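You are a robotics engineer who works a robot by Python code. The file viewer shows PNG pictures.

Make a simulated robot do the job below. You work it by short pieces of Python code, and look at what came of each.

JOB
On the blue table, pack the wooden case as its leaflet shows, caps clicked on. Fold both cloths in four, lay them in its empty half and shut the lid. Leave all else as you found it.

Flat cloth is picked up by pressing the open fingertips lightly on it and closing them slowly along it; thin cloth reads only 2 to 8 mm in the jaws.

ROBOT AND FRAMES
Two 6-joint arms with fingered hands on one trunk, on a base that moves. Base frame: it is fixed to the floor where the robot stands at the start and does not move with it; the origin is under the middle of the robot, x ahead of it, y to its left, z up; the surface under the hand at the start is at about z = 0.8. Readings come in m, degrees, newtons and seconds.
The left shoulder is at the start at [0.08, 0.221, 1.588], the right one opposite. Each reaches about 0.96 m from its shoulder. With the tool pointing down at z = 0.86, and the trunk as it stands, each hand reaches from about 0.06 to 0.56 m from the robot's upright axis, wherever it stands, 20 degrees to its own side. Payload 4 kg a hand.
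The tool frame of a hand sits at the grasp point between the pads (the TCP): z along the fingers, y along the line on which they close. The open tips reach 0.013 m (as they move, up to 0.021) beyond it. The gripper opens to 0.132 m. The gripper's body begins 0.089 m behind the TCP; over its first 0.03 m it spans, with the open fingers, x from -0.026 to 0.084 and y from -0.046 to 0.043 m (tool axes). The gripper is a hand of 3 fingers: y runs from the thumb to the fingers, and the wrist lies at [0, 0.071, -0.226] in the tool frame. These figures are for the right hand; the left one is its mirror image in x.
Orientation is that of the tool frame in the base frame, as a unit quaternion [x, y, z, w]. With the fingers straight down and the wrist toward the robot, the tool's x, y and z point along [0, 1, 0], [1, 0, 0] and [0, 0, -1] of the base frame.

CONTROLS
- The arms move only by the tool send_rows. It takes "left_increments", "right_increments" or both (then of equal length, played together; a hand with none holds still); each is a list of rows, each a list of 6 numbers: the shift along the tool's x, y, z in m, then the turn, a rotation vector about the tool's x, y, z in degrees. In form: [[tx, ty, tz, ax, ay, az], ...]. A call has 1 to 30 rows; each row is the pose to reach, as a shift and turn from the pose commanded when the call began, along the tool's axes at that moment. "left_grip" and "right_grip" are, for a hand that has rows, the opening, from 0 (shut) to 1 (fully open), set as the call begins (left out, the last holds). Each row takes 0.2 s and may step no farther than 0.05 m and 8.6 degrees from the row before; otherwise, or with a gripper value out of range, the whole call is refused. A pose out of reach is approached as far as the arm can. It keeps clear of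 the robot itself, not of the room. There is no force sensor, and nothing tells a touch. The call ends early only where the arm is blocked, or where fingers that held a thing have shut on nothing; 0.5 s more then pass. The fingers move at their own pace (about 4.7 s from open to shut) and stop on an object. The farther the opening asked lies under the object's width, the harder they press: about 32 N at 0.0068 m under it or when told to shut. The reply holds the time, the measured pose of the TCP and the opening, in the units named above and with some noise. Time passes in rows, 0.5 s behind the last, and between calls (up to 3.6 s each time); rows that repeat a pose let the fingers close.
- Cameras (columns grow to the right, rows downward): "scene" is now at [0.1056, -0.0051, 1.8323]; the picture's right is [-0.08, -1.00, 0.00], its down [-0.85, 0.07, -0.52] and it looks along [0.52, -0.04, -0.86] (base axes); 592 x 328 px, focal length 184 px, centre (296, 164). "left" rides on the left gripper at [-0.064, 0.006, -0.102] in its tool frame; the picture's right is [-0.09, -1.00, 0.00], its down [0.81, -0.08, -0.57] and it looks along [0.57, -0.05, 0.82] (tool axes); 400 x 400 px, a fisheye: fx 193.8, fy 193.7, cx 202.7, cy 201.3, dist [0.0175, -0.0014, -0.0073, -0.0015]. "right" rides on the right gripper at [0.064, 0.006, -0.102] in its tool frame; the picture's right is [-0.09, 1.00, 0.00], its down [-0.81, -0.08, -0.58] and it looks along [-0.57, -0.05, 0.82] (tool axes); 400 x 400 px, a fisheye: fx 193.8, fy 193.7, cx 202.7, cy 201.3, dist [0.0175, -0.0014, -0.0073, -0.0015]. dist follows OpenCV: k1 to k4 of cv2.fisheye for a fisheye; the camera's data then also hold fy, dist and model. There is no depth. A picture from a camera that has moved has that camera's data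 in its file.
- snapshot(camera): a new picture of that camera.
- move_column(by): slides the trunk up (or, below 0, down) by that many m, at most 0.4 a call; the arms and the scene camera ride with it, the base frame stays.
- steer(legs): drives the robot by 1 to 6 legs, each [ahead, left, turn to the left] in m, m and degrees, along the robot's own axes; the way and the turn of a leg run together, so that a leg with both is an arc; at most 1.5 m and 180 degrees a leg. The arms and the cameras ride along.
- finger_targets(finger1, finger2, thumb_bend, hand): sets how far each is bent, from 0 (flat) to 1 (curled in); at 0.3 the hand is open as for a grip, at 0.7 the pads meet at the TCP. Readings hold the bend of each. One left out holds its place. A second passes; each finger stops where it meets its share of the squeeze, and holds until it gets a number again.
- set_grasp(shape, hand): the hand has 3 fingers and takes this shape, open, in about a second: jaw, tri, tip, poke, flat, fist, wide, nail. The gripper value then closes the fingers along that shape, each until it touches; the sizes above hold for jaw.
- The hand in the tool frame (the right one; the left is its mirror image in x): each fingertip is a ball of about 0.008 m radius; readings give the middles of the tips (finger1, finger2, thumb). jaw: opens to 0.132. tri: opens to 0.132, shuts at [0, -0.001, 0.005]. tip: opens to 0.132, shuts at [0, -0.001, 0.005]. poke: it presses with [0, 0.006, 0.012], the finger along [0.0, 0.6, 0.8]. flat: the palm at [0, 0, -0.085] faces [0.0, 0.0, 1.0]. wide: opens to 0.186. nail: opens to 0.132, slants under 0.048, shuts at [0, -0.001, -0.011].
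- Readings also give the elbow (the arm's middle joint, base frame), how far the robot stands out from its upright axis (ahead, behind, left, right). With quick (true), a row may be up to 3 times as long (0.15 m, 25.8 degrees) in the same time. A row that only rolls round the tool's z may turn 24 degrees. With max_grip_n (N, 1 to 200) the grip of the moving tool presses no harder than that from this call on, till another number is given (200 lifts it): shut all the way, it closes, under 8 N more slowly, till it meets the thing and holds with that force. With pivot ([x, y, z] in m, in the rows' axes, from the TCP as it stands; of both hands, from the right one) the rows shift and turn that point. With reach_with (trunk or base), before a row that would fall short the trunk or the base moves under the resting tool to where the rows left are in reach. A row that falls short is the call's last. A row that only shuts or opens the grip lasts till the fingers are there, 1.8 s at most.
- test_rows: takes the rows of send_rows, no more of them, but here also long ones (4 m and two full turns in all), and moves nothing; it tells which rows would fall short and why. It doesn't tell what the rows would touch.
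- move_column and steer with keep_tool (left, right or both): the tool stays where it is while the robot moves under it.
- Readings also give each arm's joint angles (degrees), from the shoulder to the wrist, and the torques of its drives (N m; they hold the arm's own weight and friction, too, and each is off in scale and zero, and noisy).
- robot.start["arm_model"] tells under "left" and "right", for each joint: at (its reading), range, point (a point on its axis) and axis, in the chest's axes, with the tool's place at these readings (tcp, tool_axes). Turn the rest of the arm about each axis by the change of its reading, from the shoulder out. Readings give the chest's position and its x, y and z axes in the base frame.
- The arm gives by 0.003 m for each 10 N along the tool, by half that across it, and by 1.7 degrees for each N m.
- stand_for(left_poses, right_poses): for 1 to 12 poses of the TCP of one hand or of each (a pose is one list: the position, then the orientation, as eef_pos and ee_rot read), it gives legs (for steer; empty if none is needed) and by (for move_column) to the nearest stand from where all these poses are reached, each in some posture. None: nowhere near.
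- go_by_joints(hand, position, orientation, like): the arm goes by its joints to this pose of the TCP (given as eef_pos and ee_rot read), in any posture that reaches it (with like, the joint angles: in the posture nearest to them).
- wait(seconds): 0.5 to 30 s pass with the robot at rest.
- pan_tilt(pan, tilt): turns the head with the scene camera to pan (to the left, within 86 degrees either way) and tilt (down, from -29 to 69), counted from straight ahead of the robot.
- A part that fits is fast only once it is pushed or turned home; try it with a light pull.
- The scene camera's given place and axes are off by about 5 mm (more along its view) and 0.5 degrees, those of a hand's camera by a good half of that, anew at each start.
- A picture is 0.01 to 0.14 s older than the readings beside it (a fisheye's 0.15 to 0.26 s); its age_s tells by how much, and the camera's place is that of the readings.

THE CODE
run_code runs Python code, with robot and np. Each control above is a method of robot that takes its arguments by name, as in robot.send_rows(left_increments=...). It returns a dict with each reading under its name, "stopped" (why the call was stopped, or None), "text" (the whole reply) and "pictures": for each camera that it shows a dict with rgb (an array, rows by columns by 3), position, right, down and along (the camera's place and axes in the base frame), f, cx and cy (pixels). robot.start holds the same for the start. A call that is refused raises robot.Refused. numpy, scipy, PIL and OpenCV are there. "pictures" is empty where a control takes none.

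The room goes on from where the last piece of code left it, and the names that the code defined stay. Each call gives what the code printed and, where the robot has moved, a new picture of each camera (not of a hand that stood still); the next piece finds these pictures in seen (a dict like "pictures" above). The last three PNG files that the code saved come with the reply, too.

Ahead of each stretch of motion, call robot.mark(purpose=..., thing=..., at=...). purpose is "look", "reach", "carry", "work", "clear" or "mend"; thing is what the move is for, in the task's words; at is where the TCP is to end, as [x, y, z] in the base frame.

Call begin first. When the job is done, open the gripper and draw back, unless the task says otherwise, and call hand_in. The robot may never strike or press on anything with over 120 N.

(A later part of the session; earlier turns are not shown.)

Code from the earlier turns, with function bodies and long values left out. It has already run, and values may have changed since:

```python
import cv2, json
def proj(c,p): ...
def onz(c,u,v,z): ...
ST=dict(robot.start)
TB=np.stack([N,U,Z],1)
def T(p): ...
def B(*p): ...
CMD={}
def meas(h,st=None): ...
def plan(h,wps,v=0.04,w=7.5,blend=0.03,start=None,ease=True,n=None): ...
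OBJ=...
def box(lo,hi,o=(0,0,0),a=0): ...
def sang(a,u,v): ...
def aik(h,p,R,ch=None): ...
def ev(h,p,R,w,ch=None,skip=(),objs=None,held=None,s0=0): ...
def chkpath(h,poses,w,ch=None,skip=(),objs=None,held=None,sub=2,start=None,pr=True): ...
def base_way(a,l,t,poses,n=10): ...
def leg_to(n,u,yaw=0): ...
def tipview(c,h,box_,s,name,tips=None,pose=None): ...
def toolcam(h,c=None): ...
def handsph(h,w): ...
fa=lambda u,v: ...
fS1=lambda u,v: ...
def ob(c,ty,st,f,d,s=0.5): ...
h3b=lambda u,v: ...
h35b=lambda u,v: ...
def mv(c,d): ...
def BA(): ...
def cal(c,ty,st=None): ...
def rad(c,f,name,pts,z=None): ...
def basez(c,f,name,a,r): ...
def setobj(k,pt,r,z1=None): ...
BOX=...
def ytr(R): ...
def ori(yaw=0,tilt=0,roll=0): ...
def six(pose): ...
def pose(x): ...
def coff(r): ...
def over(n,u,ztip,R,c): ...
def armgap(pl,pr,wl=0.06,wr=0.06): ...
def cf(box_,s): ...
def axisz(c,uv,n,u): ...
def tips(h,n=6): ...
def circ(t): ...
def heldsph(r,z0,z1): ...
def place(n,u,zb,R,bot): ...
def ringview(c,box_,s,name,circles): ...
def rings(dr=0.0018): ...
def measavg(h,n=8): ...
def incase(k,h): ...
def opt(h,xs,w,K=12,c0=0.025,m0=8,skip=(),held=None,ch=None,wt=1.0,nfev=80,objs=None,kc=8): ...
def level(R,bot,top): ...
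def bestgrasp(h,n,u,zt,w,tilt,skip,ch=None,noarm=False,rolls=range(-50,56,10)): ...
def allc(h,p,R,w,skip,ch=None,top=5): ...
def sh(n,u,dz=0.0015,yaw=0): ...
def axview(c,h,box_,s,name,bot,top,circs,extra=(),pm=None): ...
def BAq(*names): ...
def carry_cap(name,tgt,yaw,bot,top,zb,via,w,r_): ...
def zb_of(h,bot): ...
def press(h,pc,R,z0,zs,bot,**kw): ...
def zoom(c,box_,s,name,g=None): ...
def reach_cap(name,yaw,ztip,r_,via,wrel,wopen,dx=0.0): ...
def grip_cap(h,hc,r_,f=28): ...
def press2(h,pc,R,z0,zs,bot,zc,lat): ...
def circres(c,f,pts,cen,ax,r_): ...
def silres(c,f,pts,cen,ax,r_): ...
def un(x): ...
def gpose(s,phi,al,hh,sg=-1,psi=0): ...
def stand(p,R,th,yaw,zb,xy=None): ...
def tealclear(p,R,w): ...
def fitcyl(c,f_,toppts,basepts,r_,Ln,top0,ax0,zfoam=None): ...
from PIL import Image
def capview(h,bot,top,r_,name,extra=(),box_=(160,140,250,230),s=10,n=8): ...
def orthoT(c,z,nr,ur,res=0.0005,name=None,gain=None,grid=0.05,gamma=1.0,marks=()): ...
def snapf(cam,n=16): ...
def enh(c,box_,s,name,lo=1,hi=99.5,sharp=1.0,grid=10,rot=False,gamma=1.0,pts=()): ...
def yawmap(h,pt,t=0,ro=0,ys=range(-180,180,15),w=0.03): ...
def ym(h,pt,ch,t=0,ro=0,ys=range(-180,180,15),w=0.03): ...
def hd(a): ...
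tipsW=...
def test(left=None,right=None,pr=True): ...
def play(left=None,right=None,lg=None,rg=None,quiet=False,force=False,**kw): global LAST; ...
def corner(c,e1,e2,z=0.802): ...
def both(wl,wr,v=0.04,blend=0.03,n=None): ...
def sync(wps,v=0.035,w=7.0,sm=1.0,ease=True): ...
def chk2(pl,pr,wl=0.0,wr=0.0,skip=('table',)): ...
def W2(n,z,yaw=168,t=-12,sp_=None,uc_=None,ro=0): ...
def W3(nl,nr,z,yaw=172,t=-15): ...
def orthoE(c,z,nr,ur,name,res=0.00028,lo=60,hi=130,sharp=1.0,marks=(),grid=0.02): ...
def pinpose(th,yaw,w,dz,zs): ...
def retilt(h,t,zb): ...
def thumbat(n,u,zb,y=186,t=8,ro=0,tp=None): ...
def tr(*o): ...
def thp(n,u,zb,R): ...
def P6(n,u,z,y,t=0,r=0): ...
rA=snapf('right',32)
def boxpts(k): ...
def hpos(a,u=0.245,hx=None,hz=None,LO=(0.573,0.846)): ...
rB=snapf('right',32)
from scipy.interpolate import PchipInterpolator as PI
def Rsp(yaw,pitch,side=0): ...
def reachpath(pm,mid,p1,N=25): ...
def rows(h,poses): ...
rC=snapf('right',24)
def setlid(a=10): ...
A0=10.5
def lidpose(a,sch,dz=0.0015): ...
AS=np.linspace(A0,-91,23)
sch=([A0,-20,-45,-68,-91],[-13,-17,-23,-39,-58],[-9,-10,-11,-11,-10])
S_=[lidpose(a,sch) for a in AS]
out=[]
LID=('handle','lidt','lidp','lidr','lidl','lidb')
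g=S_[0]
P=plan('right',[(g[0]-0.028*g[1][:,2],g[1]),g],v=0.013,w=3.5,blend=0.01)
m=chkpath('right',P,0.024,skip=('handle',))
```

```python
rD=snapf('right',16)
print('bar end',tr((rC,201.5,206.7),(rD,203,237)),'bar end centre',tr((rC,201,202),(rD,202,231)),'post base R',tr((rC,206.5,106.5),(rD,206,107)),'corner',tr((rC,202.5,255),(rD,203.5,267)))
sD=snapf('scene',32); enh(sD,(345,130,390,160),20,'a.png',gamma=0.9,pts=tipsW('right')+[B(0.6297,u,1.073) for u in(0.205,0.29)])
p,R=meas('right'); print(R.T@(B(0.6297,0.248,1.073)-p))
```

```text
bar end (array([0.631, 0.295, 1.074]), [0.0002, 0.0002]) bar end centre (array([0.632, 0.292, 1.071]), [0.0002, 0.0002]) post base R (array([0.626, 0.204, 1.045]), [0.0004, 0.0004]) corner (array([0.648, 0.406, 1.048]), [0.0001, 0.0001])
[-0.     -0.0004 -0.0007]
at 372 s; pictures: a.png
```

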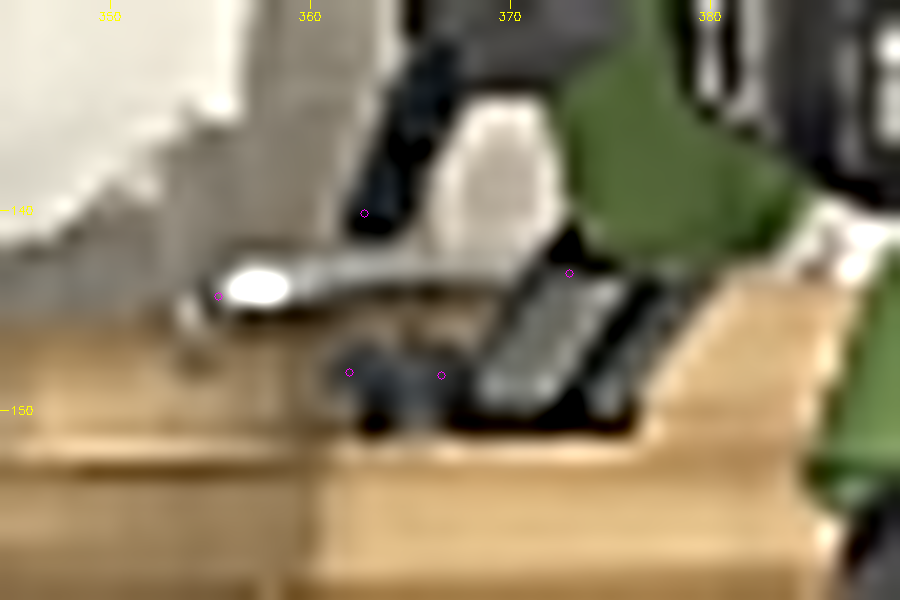

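```python
robot.mark(purpose='work',thing='lid of the case',at=[float(x) for x in S_[-1][0]])
play(right=[g]*4,rg=0,max_grip_n=15)
print(ST['right_fingertips'],ST['right_joint torques'])
if ST['right_width']>0.003:
    AA=[9,6,2,-2.5,-7,-11.5,-16,-20.5,-25,-29.5,-33,-35]
    play(right=[lidpose(a,sch) for a in AA])
    print(ST['right_fingertips'],ST['right_joint torques'])
    p,R=meas('right'); print('tool err',R.T@(p-CMD['right'][0]))
    setlid(-35); r=snapf('right'); enh(r,(100,40,380,300),3.2,'b.png',gamma=0.9,hi=99,pts=boxpts('lidt'))
    s=snapf('scene'); enh(s,(318,140,410,230),10,'a.png',gamma=0.8,pts=boxpts('lidt')+boxpts('cfront'))
```

```text
right T [0.6292 0.2478 1.0693] err [-0.0009 -0.0004 -0.003 ] ang 0.1 w 0.0 q [24.9, 13.2, 0.0, 101.0, 27.9, -67.9, 158.8]
[[0.0114, 0.0028, 0.0034], [-0.012, 0.0065, 0.0046], [0.0001, -0.0063, 0.0013]] [0.1, 18.88, 0.69, 12.77, 0.94, 1.56, 0.28]
at 374 s; pictures: scene, right
```

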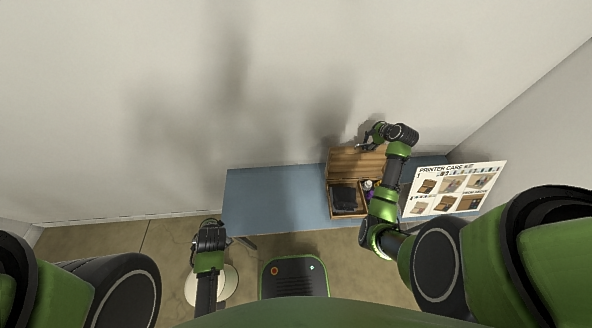

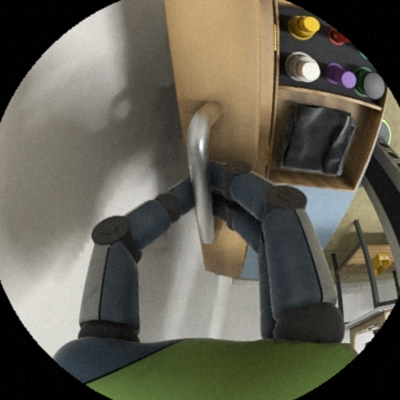

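```python
DZ=0.0042
AA=[9.5,6.5,2.5,-2,-6.5,-11,-15.5,-20,-24.5,-29,-33,-35]
play(right=[lidpose(a,sch,DZ) for a in AA])
print(ST['right_fingertips'],ST['right_joint torques'])
p,R=meas('right'); print('tool err',R.T@(p-CMD['right'][0]))
setlid(-35); r=snapf('right'); enh(r,(100,40,380,300),3.2,'b.png',gamma=0.9,hi=99,pts=boxpts('lidt'))
s=snapf('scene'); enh(s,(318,140,410,230),10,'a.png',gamma=0.8,pts=boxpts('lidt')+boxpts('cfront'))
```

```text
right T [0.4513 0.2502 1.0537] err [-0.0012 -0.0015  0.0019] ang 0.2 w 0.0 q [42.9, -13.1, 0.0, 124.6, 46.1, -70.9, 141.2]
[[0.0122, 0.0006, 0.0035], [-0.0119, 0.0025, 0.0037], [-0.0004, -0.005, 0.0023]] [0.46, 4.2, 0.5, 10.73, 1.23, 0.13, 0.4]
tool err [ 0.0011  0.0005 -0.0024]
at 377 s; pictures: scene, right, b.png, a.png
```

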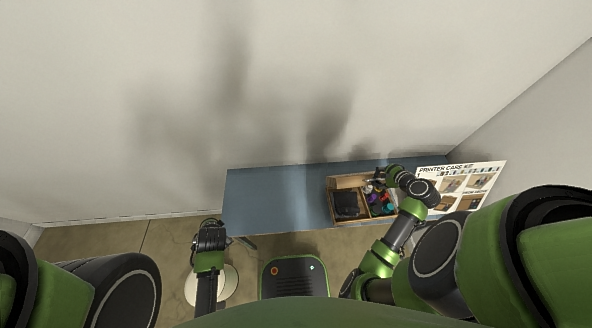

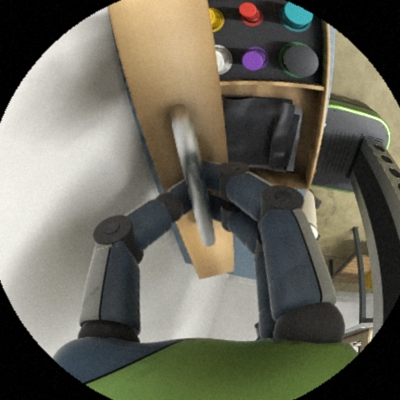

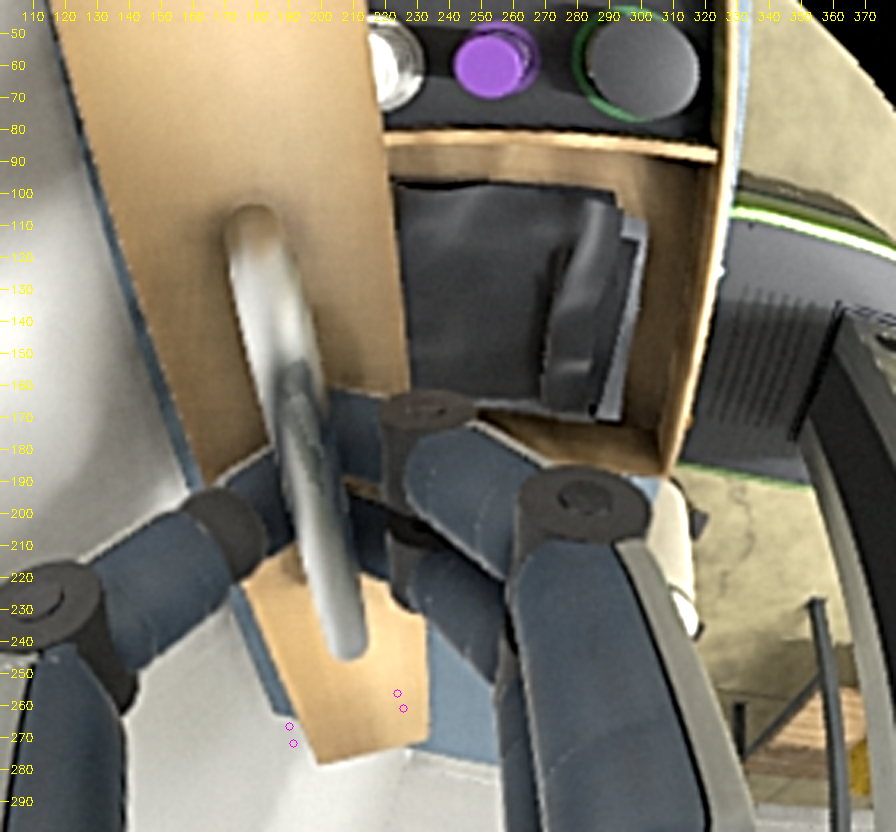

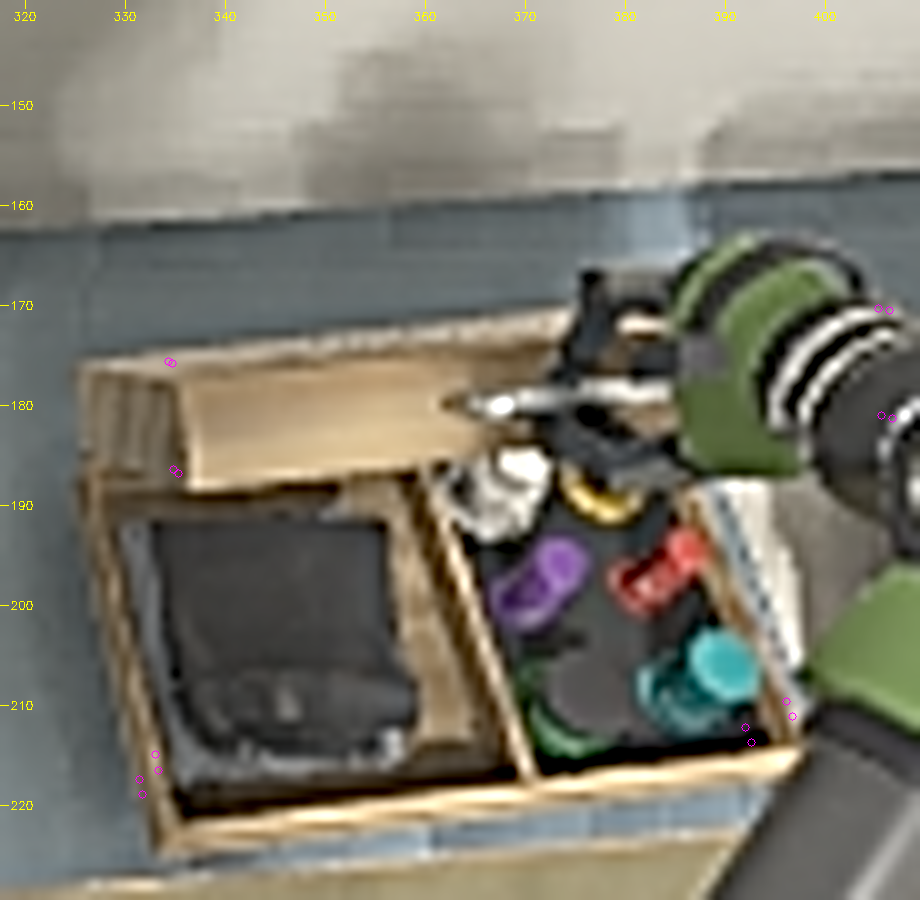

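```python
rE=snapf('right',24); sE=snapf('scene',32)
orthoT(sE,0.849,(0.28,0.62),(0.03,0.47),res=0.0005,name='a.png',grid=0.02)
orthoT(sD,0.849,(0.28,0.62),(0.03,0.47),res=0.0005,name='b.png',grid=0.02)
orthoT(rE,0.849,(0.28,0.62),(0.03,0.47),res=0.0005,name='c.png',grid=0.02)
print('lid corners',tr((rE,199,278),(sE,335.5,177)),tr((rE,233.5,271),(sE,336.3,188.5)))
```

```text
lid corners (array([0.474, 0.412, 1.053]), [0.002, 0.002]) (array([0.431, 0.413, 1.03 ]), [0.0004, 0.0004])
at 377 s; pictures: a.png, b.png, c.png
```

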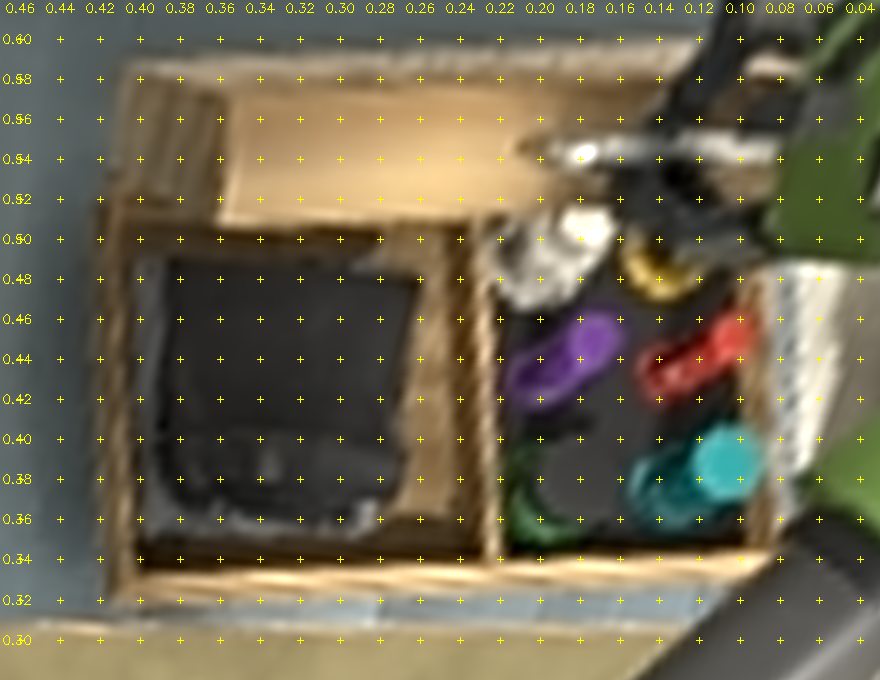

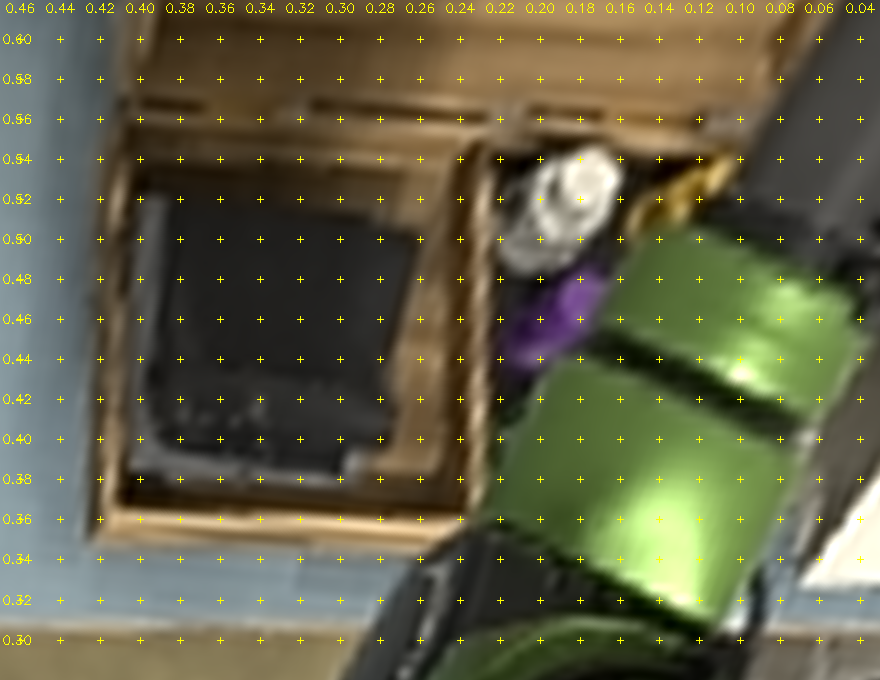

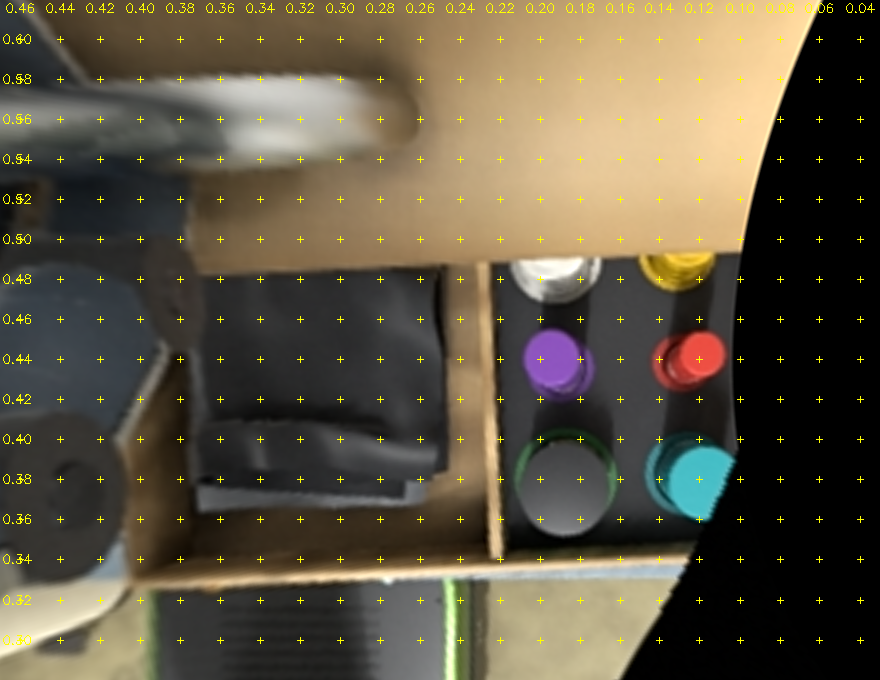

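```python
def setlid(a=10,hn=0.562):
    LO=(hn,0,0.851)
    BOX.update({'handle':box((0.020,0.198,0.203),(0.032,0.298,0.236),LO,a),'lidp':box((0.041,0.085,0),(0.049,0.412,0.204),LO,a),'lidr':box((0,0.085,0),(0.049,0.093,0.204),LO,a),'lidl':box((0,0.404,0),(0.049,0.412,0.204),LO,a),'lidt':box((0,0.085,0.196),(0.049,0.412,0.204),LO,a),'lidb':box((0,0.085,0),(0.049,0.412,0.008),LO,a)})
c=six(CMD['right']); print(c)
def hn_(a): return float(np.interp(-a,[29.5,52,86],[0.540,0.540,0.560]))
def lp2(a):
    q=hpos(a,0.2515,hx=0.0235,hz=float(np.interp(-a,[29.5,90],[0.2185,0.2205])),LO=(hn_(a),0.851))
    t=float(PI([29.5,45,68,92],[c[4],-24,-39,-58])(-a)); ro=float(PI([29.5,45,68,92],[c[5],-12.5,-13,-11])(-a))
    return (B(q),ori(float(np.interp(-a,[29.5,45,90],[179.1,180.5,180])),t,ro))
print(six(lp2(-29.5)))
AA=[-31.5,-35,-39,-43,-47,-51,-55,-59,-63,-67,-70.5,-73,-74]
AB=[-76,-79,-82,-85,-87.5,-89.3,-90.3]
print([ev('right',*lp2(a),0.0,skip=LID)[:3] for a in AA+AB])
print(test(right=[lp2(a) for a in AA+AB]))
```

```text
[  0.4525   0.2516   1.0518 179.1    -20.0055 -10.7348]
[  0.4529   0.2515   1.0527 179.1    -20.0055 -10.7348]
[(23.1, 0.1379, 'leaf'), (23.2, 0.141, 'leaf'), (23.6, 0.1456, 'leaf'), (24.4, 0.1451, 'purple'), (25.4, 0.1412, 'purple'), (27.0, 0.1376, 'green'), (29.2, 0.1278, 'green'), (32.1, 0.1177, 'green'), (35.6, 0.1076, 'green'), (33.8, 0.0958, 'cfront'), (31.7, 0.0842, 'cfront'), (30.2, 0.0758, 'cfront'), (29.5, 0.0724, 'cfront'), (28.3, 0.0656, 'cfront'), (26.4, 0.0553, 'cfront'), (24.5, 0.045, 'cfront'), (22.5, 0.0348, 'cfront'), (20.7, 0.0269, 'cfront'), (19.3, 0.0219, 'cfront'), (18.5, 0.0194, 'cfront')]
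True
at 377 s; pictures: scene
```

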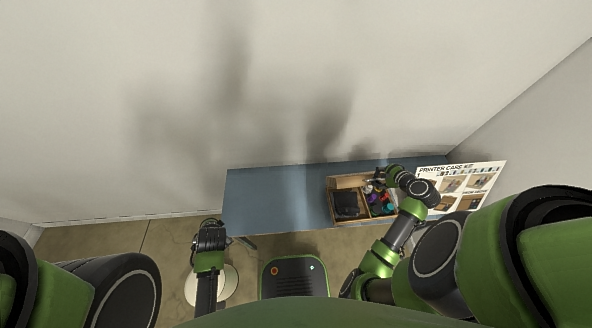

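```python
robot.mark(purpose='work',thing='lid of the case',at=[float(x) for x in lp2(-90)[0]])
play(right=[lp2(a) for a in AA])
print(ST['right_fingertips'],ST['right_joint torques'])
p,R=meas('right'); print('tool err',R.T@(p-CMD['right'][0]))
setlid(-74,hn_(-74)); r=snapf('right'); enh(r,(60,20,380,320),2.8,'b.png',gamma=0.9,hi=99,pts=boxpts('lidt'))
s=snapf('scene',24); orthoT(s,0.849,(0.28,0.66),(0.03,0.47),res=0.0005,name='a.png',grid=0.02)
```

```text
right T [0.344  0.2519 0.936 ] err [-0.004   0.0004  0.0018] ang 0.4 w 0.0 q [78.3, -23.5, 0.0, 100.0, 85.0, -87.0, 85.8]
[[0.0118, 0.0024, 0.0025], [-0.0119, 0.0025, 0.0037], [0.0, -0.0025, 0.0016]] [-0.36, 1.59, 0.18, 7.92, 1.43, -0.04, 0.01]
tool err [-0.0013  0.0017 -0.0039]
at 380 s; pictures: scene, right, b.png, a.png
```

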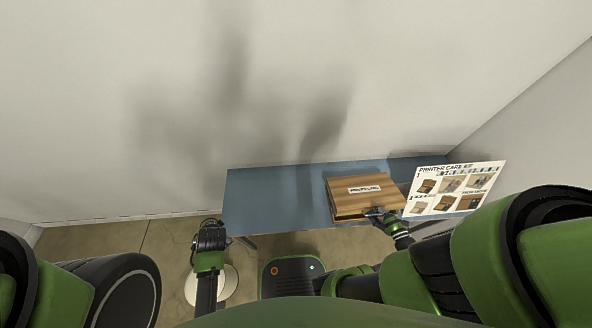

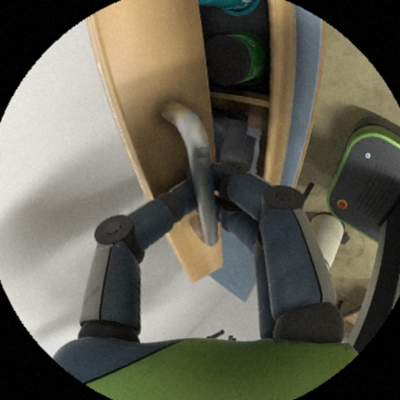

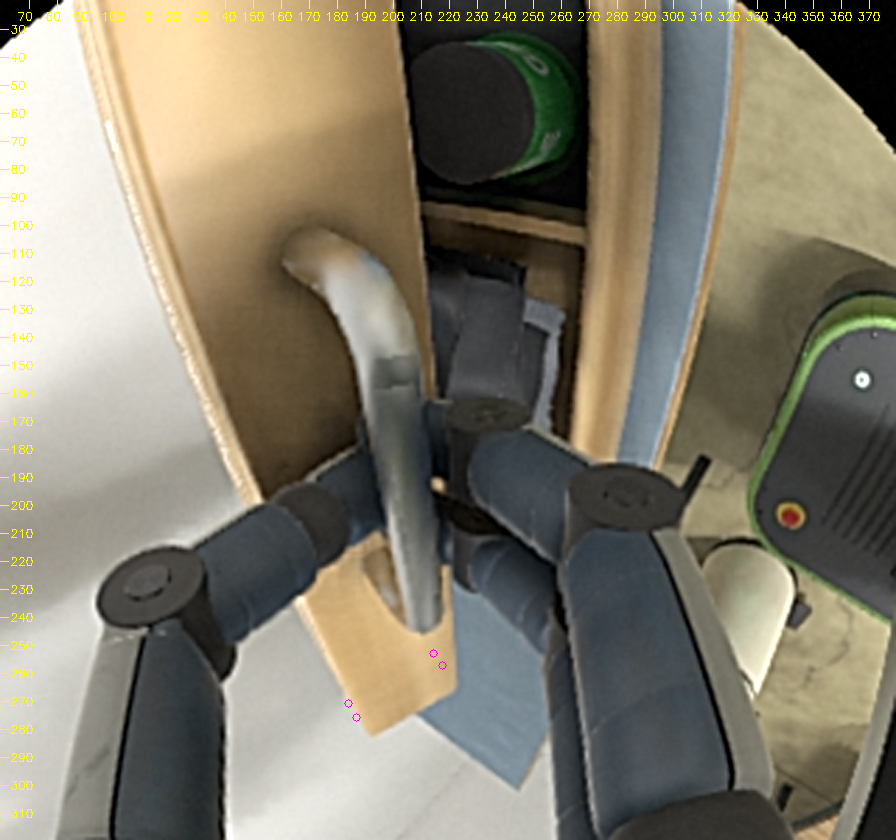

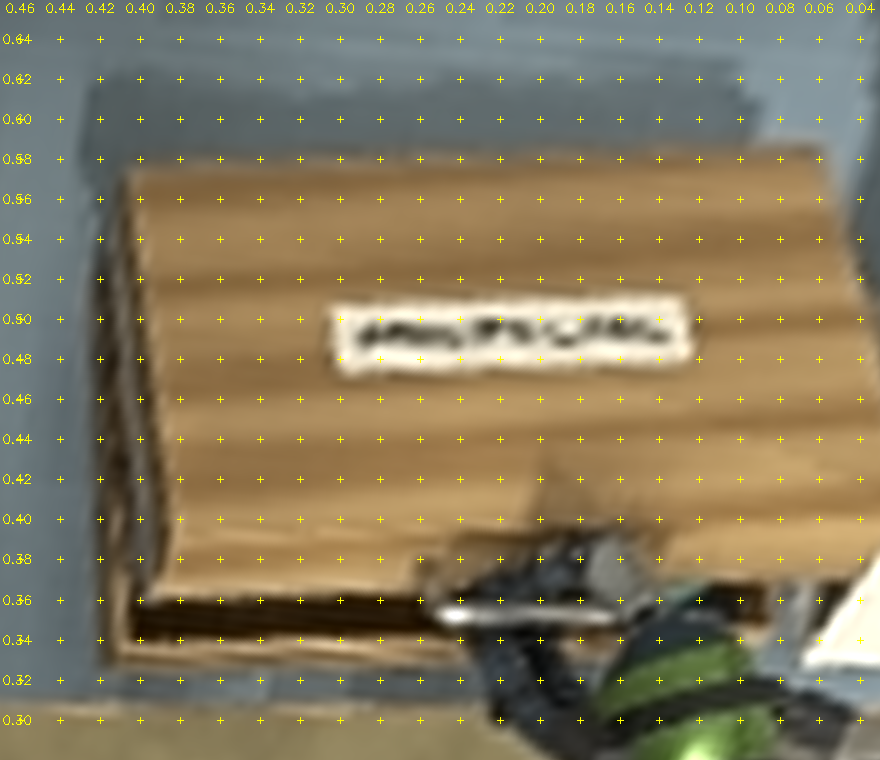

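```python
def hn_(a): return float(np.interp(-a,[29.5,52,74,85.5,89],[0.540,0.540,0.553,0.568,0.565]))
AB=[-75.5,-78,-80.5,-83,-85.5,-87.5,-89,-90.2,-90.6]
P=[lp2(a) for a in AB]; print([six(x)[:3].round(3) for x in P])
play(right=P)
print(ST['right_fingertips'],ST['right_joint torques'])
p,R=meas('right'); print('tool err',R.T@(p-CMD['right'][0]))
r=snapf('right',24); enh(r,(60,20,380,320),2.8,'b.png',gamma=0.9,hi=99)
s=snapf('scene',24); orthoT(s,0.849,(0.28,0.66),(0.03,0.47),res=0.0005,name='a.png',grid=0.02)
```

```text
[array([0.348, 0.252, 0.929]), array([0.348, 0.252, 0.92 ]), array([0.348, 0.252, 0.911]), array([0.349, 0.252, 0.901]), array([0.35 , 0.252, 0.892]), array([0.347, 0.252, 0.884]), array([0.345, 0.252, 0.878]), array([0.344, 0.252, 0.874]), array([0.344, 0.252, 0.872])]
right T [0.3423 0.2517 0.8729] err [-0.0019  0.0002  0.0007] ang 0.2 w 0.0 q [84.6, -16.2, 0.0, 73.6, 94.3, -96.7, 63.8]
[[0.0114, 0.0034, 0.0036], [-0.0121, 0.002, 0.0049], [-0.0002, -0.0045, 0.0022]] [0.69, 0.84, 0.67, 6.48, 0.82, -0.66, 0.18]
tool err [-0.0006  0.0005 -0.0019]
at 383 s; pictures: scene, right, b.png, a.png
```

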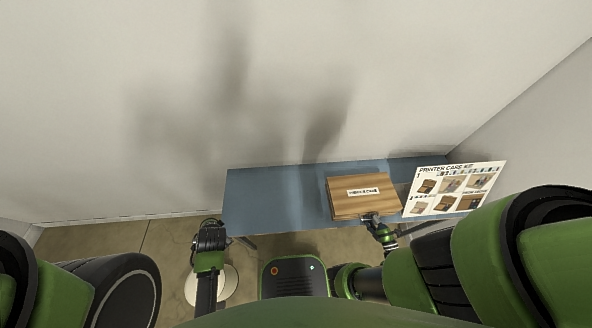

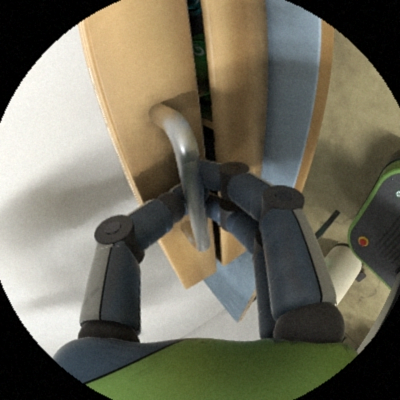

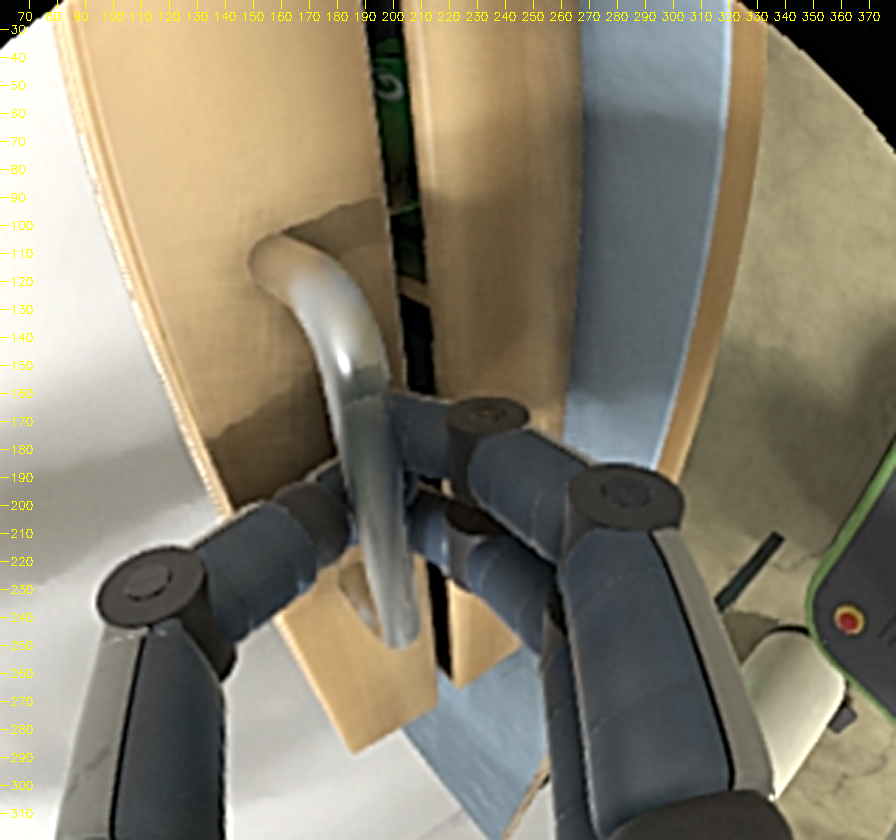

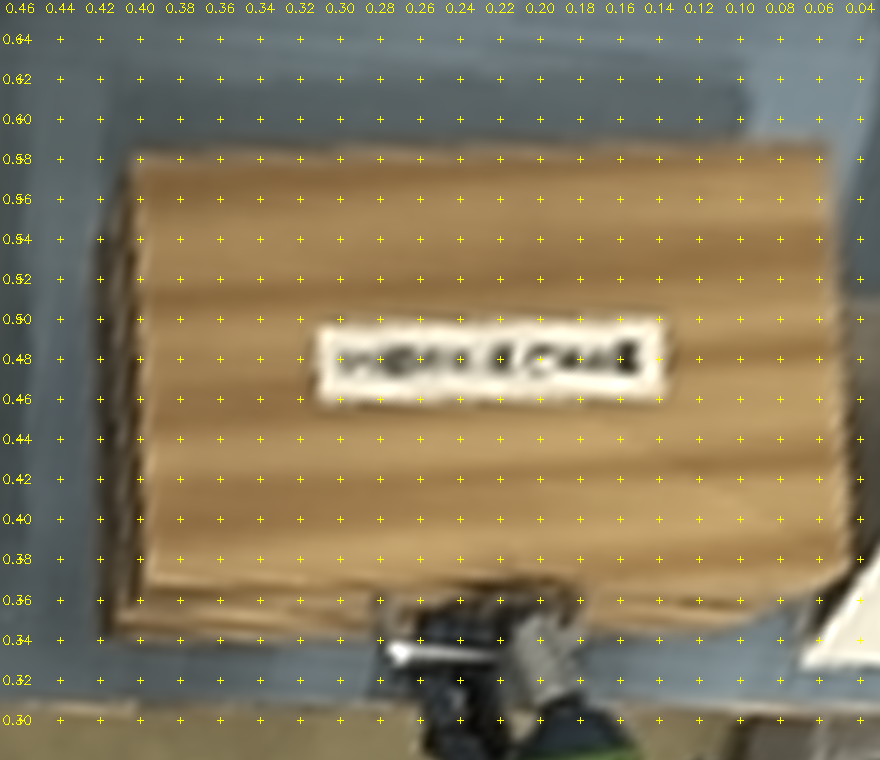

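```python
p0,R0c=CMD['right']; c=six(CMD['right'])
P=[(B(c[0]-0.001*k,c[1],c[2]-dz),R0c) for k,dz in((0.5,0.003),(1,0.0065),(1.5,0.009),(2,0.0105))]
print(ev('right',*P[-1],0.0,skip=LID))
robot.mark(purpose='work',thing='lid of the case',at=[float(x) for x in P[-1][0]])
play(right=P)
print(ST['right_fingertips'],ST['right_joint torques'])
p,R=meas('right'); print('tool err',R.T@(p-CMD['right'][0]))
r=snapf('right',24); enh(r,(60,20,380,320),2.8,'b.png',gamma=0.9,hi=99)
```

```text
(19.0, 0.0105, 'cfront', 0)
STOPPED: stopped in row 1 (right hand): the held thing left the tool; the commanded pose is now the measured one
right T [0.3417 0.2517 0.8728] err [-0.0006  0.0002  0.0111] ang 0.1 w 0.0 q [84.7, -16.2, 0.0, 73.6, 94.2, -96.8, 63.8]
[[0.012, 0.0042, 0.004], [-0.0124, 0.0034, 0.0049], [0.0004, -0.0043, 0.0028]] [0.64, 2.1, 0.77, 6.46, 0.75, -0.61, 0.0]
tool err [0. 0. 0.]
at 383 s; pictures: scene, b.png
```

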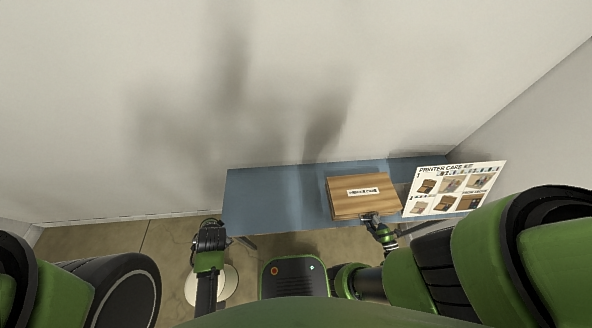

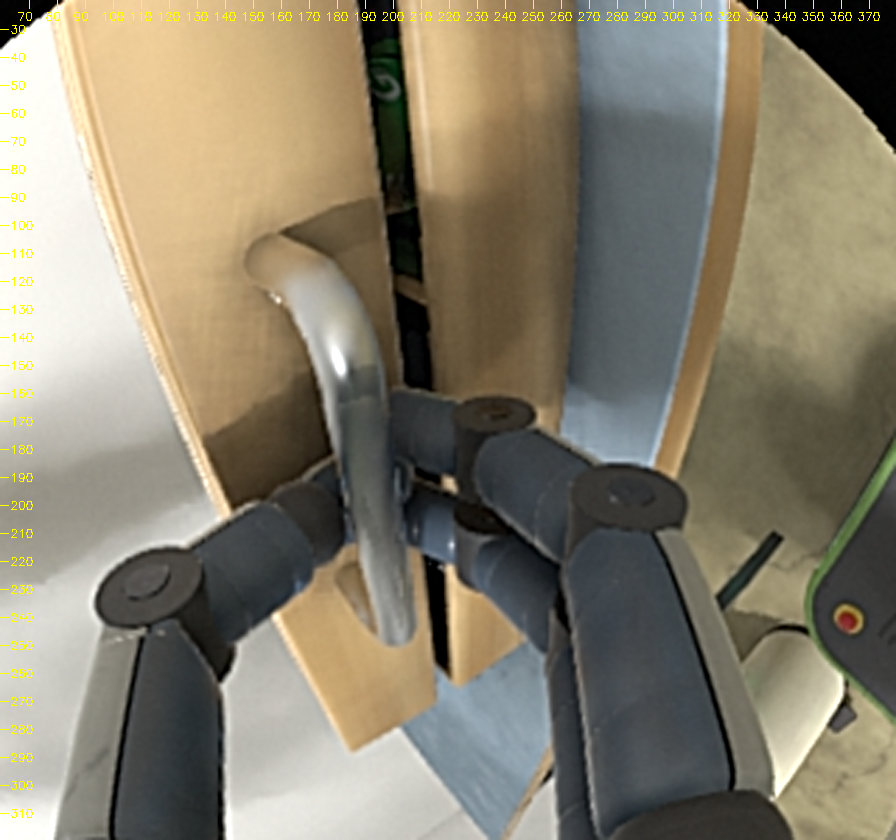

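```python
p0,R0c=CMD['right']; c=six(CMD['right'])
P=[(B(c[0],c[1],c[2]-dz),R0c) for dz in(0.003,0.0065,0.0095,0.0115)]
play(right=P)
print(ST['right_fingertips'],ST['right_joint torques'])
p,R=meas('right'); print('tool err',R.T@(p-CMD['right'][0]))
r=snapf('right',24); enh(r,(60,20,380,320),2.8,'b.png',gamma=0.9,hi=99)
```

```text
right T [0.342  0.2517 0.8635] err [0.0003 0.     0.0022] ang 0.2 w 0.0 q [84.7, -15.1, 0.0, 70.7, 93.9, -96.9, 62.0]
[[0.0129, 0.0011, 0.0024], [-0.0121, -0.0001, 0.0043], [0.0004, -0.0043, 0.0028]] [1.08, -0.45, 0.71, 4.23, -0.84, 0.59, -0.05]
tool err [-0.0002 -0.002  -0.0009]
at 384 s; pictures: scene, right, b.png
```

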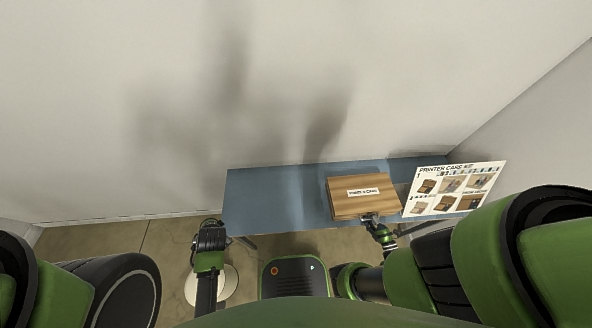

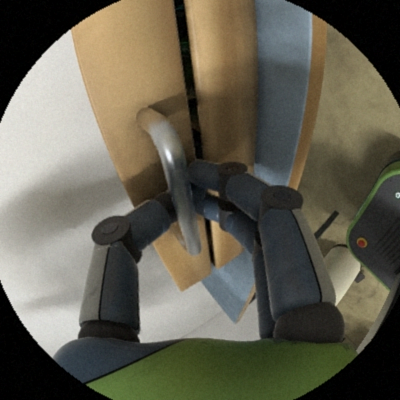

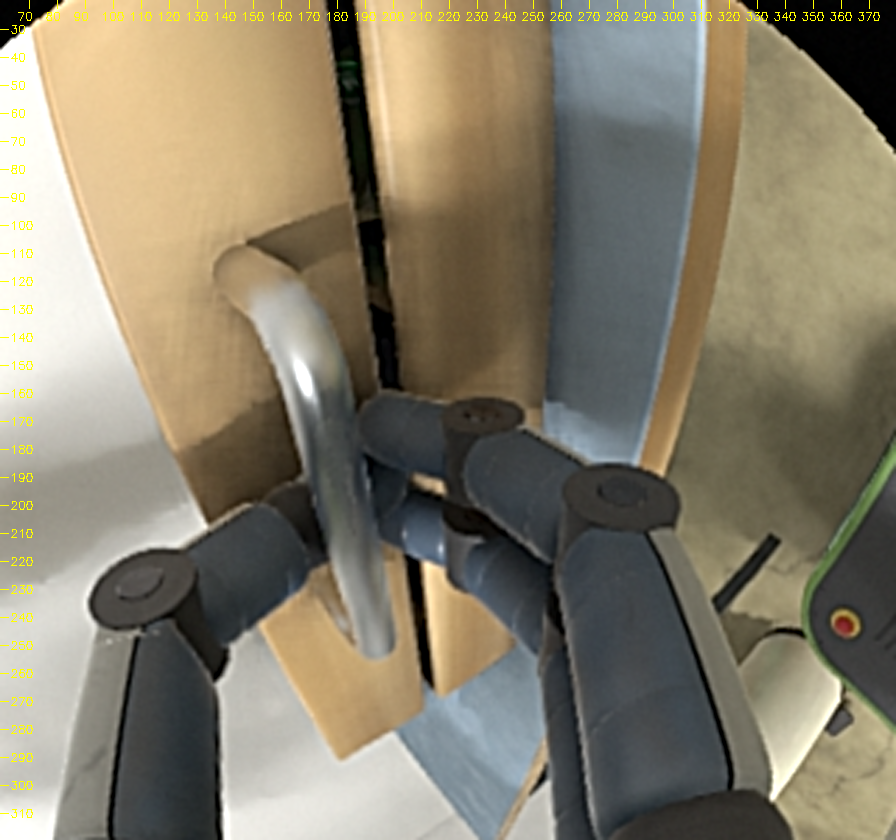

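```python
rF=snapf('right',32); print(T(rF['position']))
def orthoN(c,n0,slope,ur,zr,res,name,gamma=0.9):
    zs=np.arange(zr[1],zr[0],-res); us=np.arange(ur[1],ur[0],-res); Zz,U=np.meshgrid(zs,us,indexing='ij')
    uv=proj(c,np.stack([n0+slope*(U-0.25),U,Zz],-1)@TB.T).astype(np.float32)
    a=cv2.remap(np.asarray(c['rgb']).astype(np.float32),uv[...,0],uv[...,1],cv2.INTER_CUBIC); a=np.clip(a*240/np.percentile(a,99),0,255); a=np.ascontiguousarray((255*(a/255)**gamma).astype(np.uint8))
    for z in np.arange(np.ceil(zr[0]/0.01)*0.01,zr[1],0.01):
        y=int((zr[1]-z)/res); cv2.putText(a,'%.2f'%z,(2,y+4),0,0.42,(255,255,0),1)
        for u in np.arange(np.ceil(ur[0]/0.02)*0.02,ur[1],0.02): cv2.drawMarker(a,(int((ur[1]-u)/res),y),(255,255,0),0,5)
    for u in np.arange(np.ceil(ur[0]/0.02)*0.02,ur[1],0.02): cv2.putText(a,'%.2f'%u,(int((ur[1]-u)/res)-15,12),0,0.42,(255,255,0),1)
    Image.fromarray(a).save(name)
for px in((257,40),(256,100),(254,160)): print('foot',T(onz(rF,*px,0.801)).round(4))
orthoN(rF,0.355,-0.015,(0.07,0.43),(0.79,0.915),0.0003,'a.png')
enh(rF,(160,215,260,320),8,'b.png',gamma=0.9,hi=99)
l=snapf('left',32); enh(l,(110,290,190,360),10,'c.png',gamma=0.8)
```

```text
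[0.2641 0.1694 0.9045]
foot [0.3547 0.1681 0.801 ]
foot [0.3549 0.2109 0.801 ]
foot [0.3527 0.2619 0.801 ]
at 384 s; pictures: a.png, b.png, c.png
```

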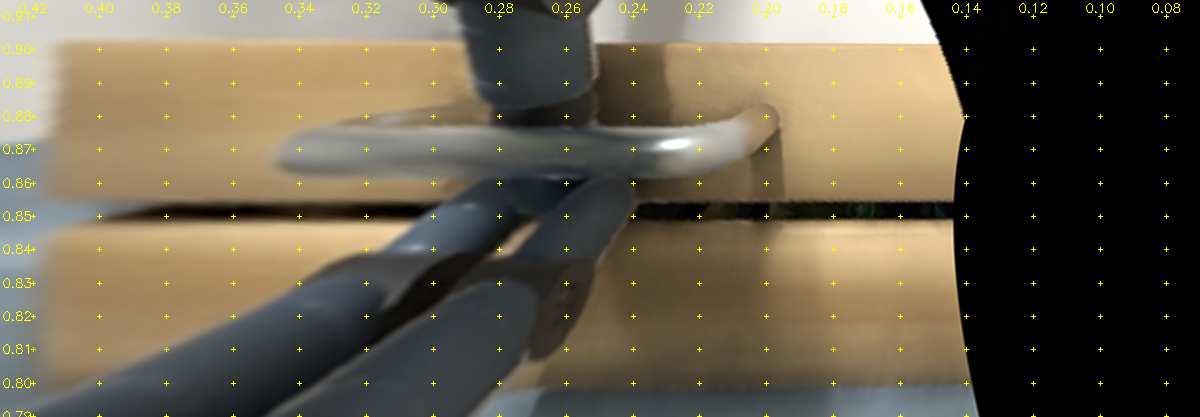

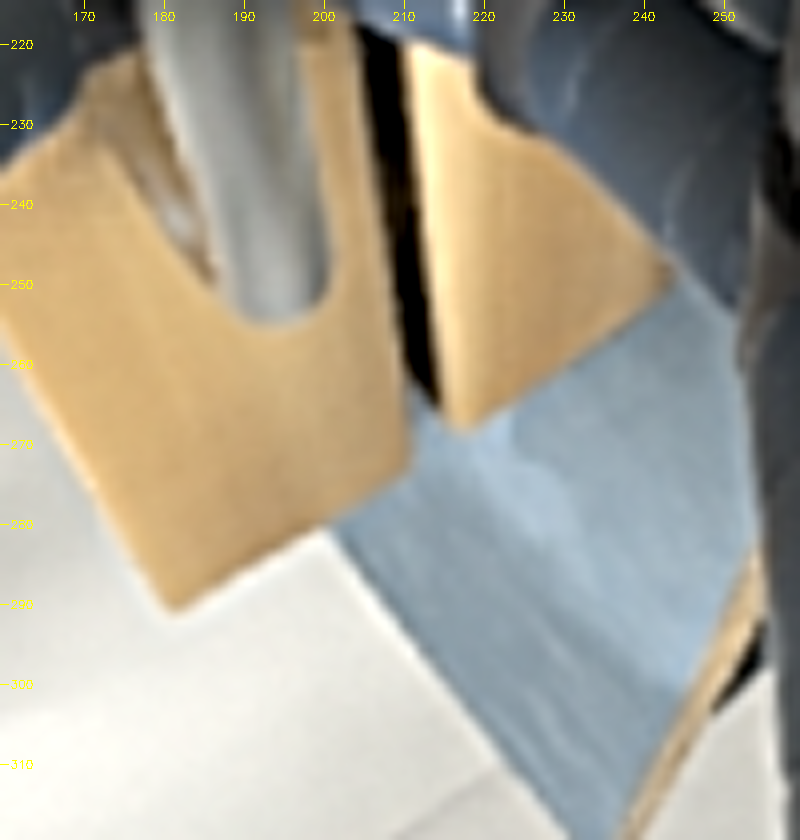

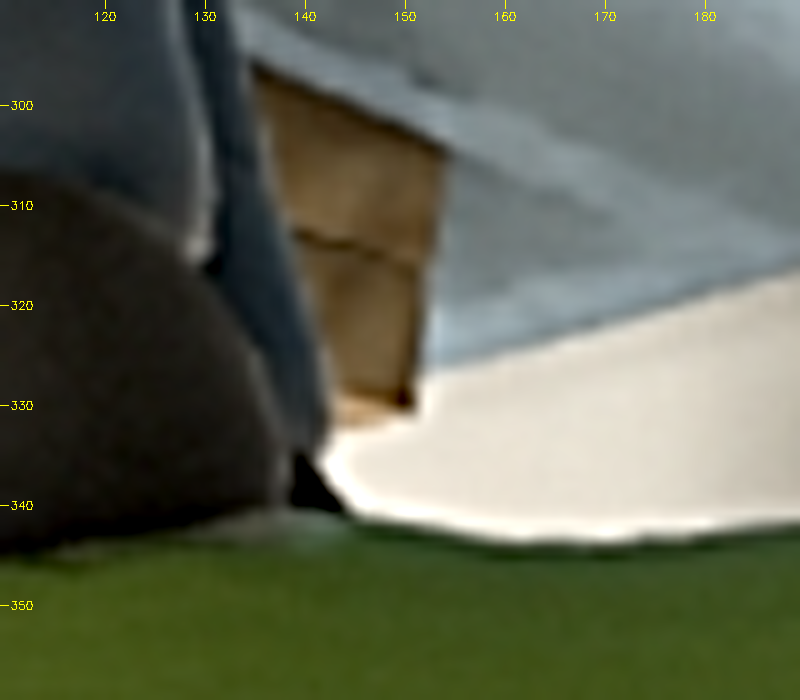

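```python
print({k:np.round(np.array(v,dtype=object),3) if 0 else v for k,v in OBJ.items()})
rA_=dict(rA); 
enh(rC,(275,30,380,120),9,'a.png',gamma=0.9,hi=99.9,grid=5)
enh(rD,(275,5,390,110),8,'b.png',gamma=0.9,hi=99.9,grid=5)
enh(rA,(0,80,120,245),6,'c.png',gamma=0.8,hi=99.9,grid=5)
print(T(rA['position']),T(rB['position']),T(rC['position']),T(rD['position']))
```

```text
{'purple': [np.float64(0.4643112916287194), np.float64(0.18559524223225626), 0.012, 0.805, 0.881], 'red': [np.float64(0.4641272856813401), np.float64(0.11980276590769501), 0.0098, 0.805, 0.881], 'white': [np.float64(0.5238447939323119), np.float64(0.18577081247166505), 0.0185, 0.805, 0.881], 'green': [np.float64(0.4047500031162701), np.float64(0.18539759205543524), 0.022, 0.805, 0.8565], 'teal': [np.float64(0.404801846726244), np.float64(0.11961317319385366), 0.0166, 0.805, 0.886], 'yellow': [np.float64(0.5244657010421594), np.float64(0.1196477455708954), 0.015, 0.805, 0.882]}
[0.4023 0.3658 0.9865] [0.2926 0.366  0.986 ] [0.5753 0.181  1.2158] [0.5998 0.1698 1.1581]
at 384 s; pictures: a.png, b.png, c.png
```

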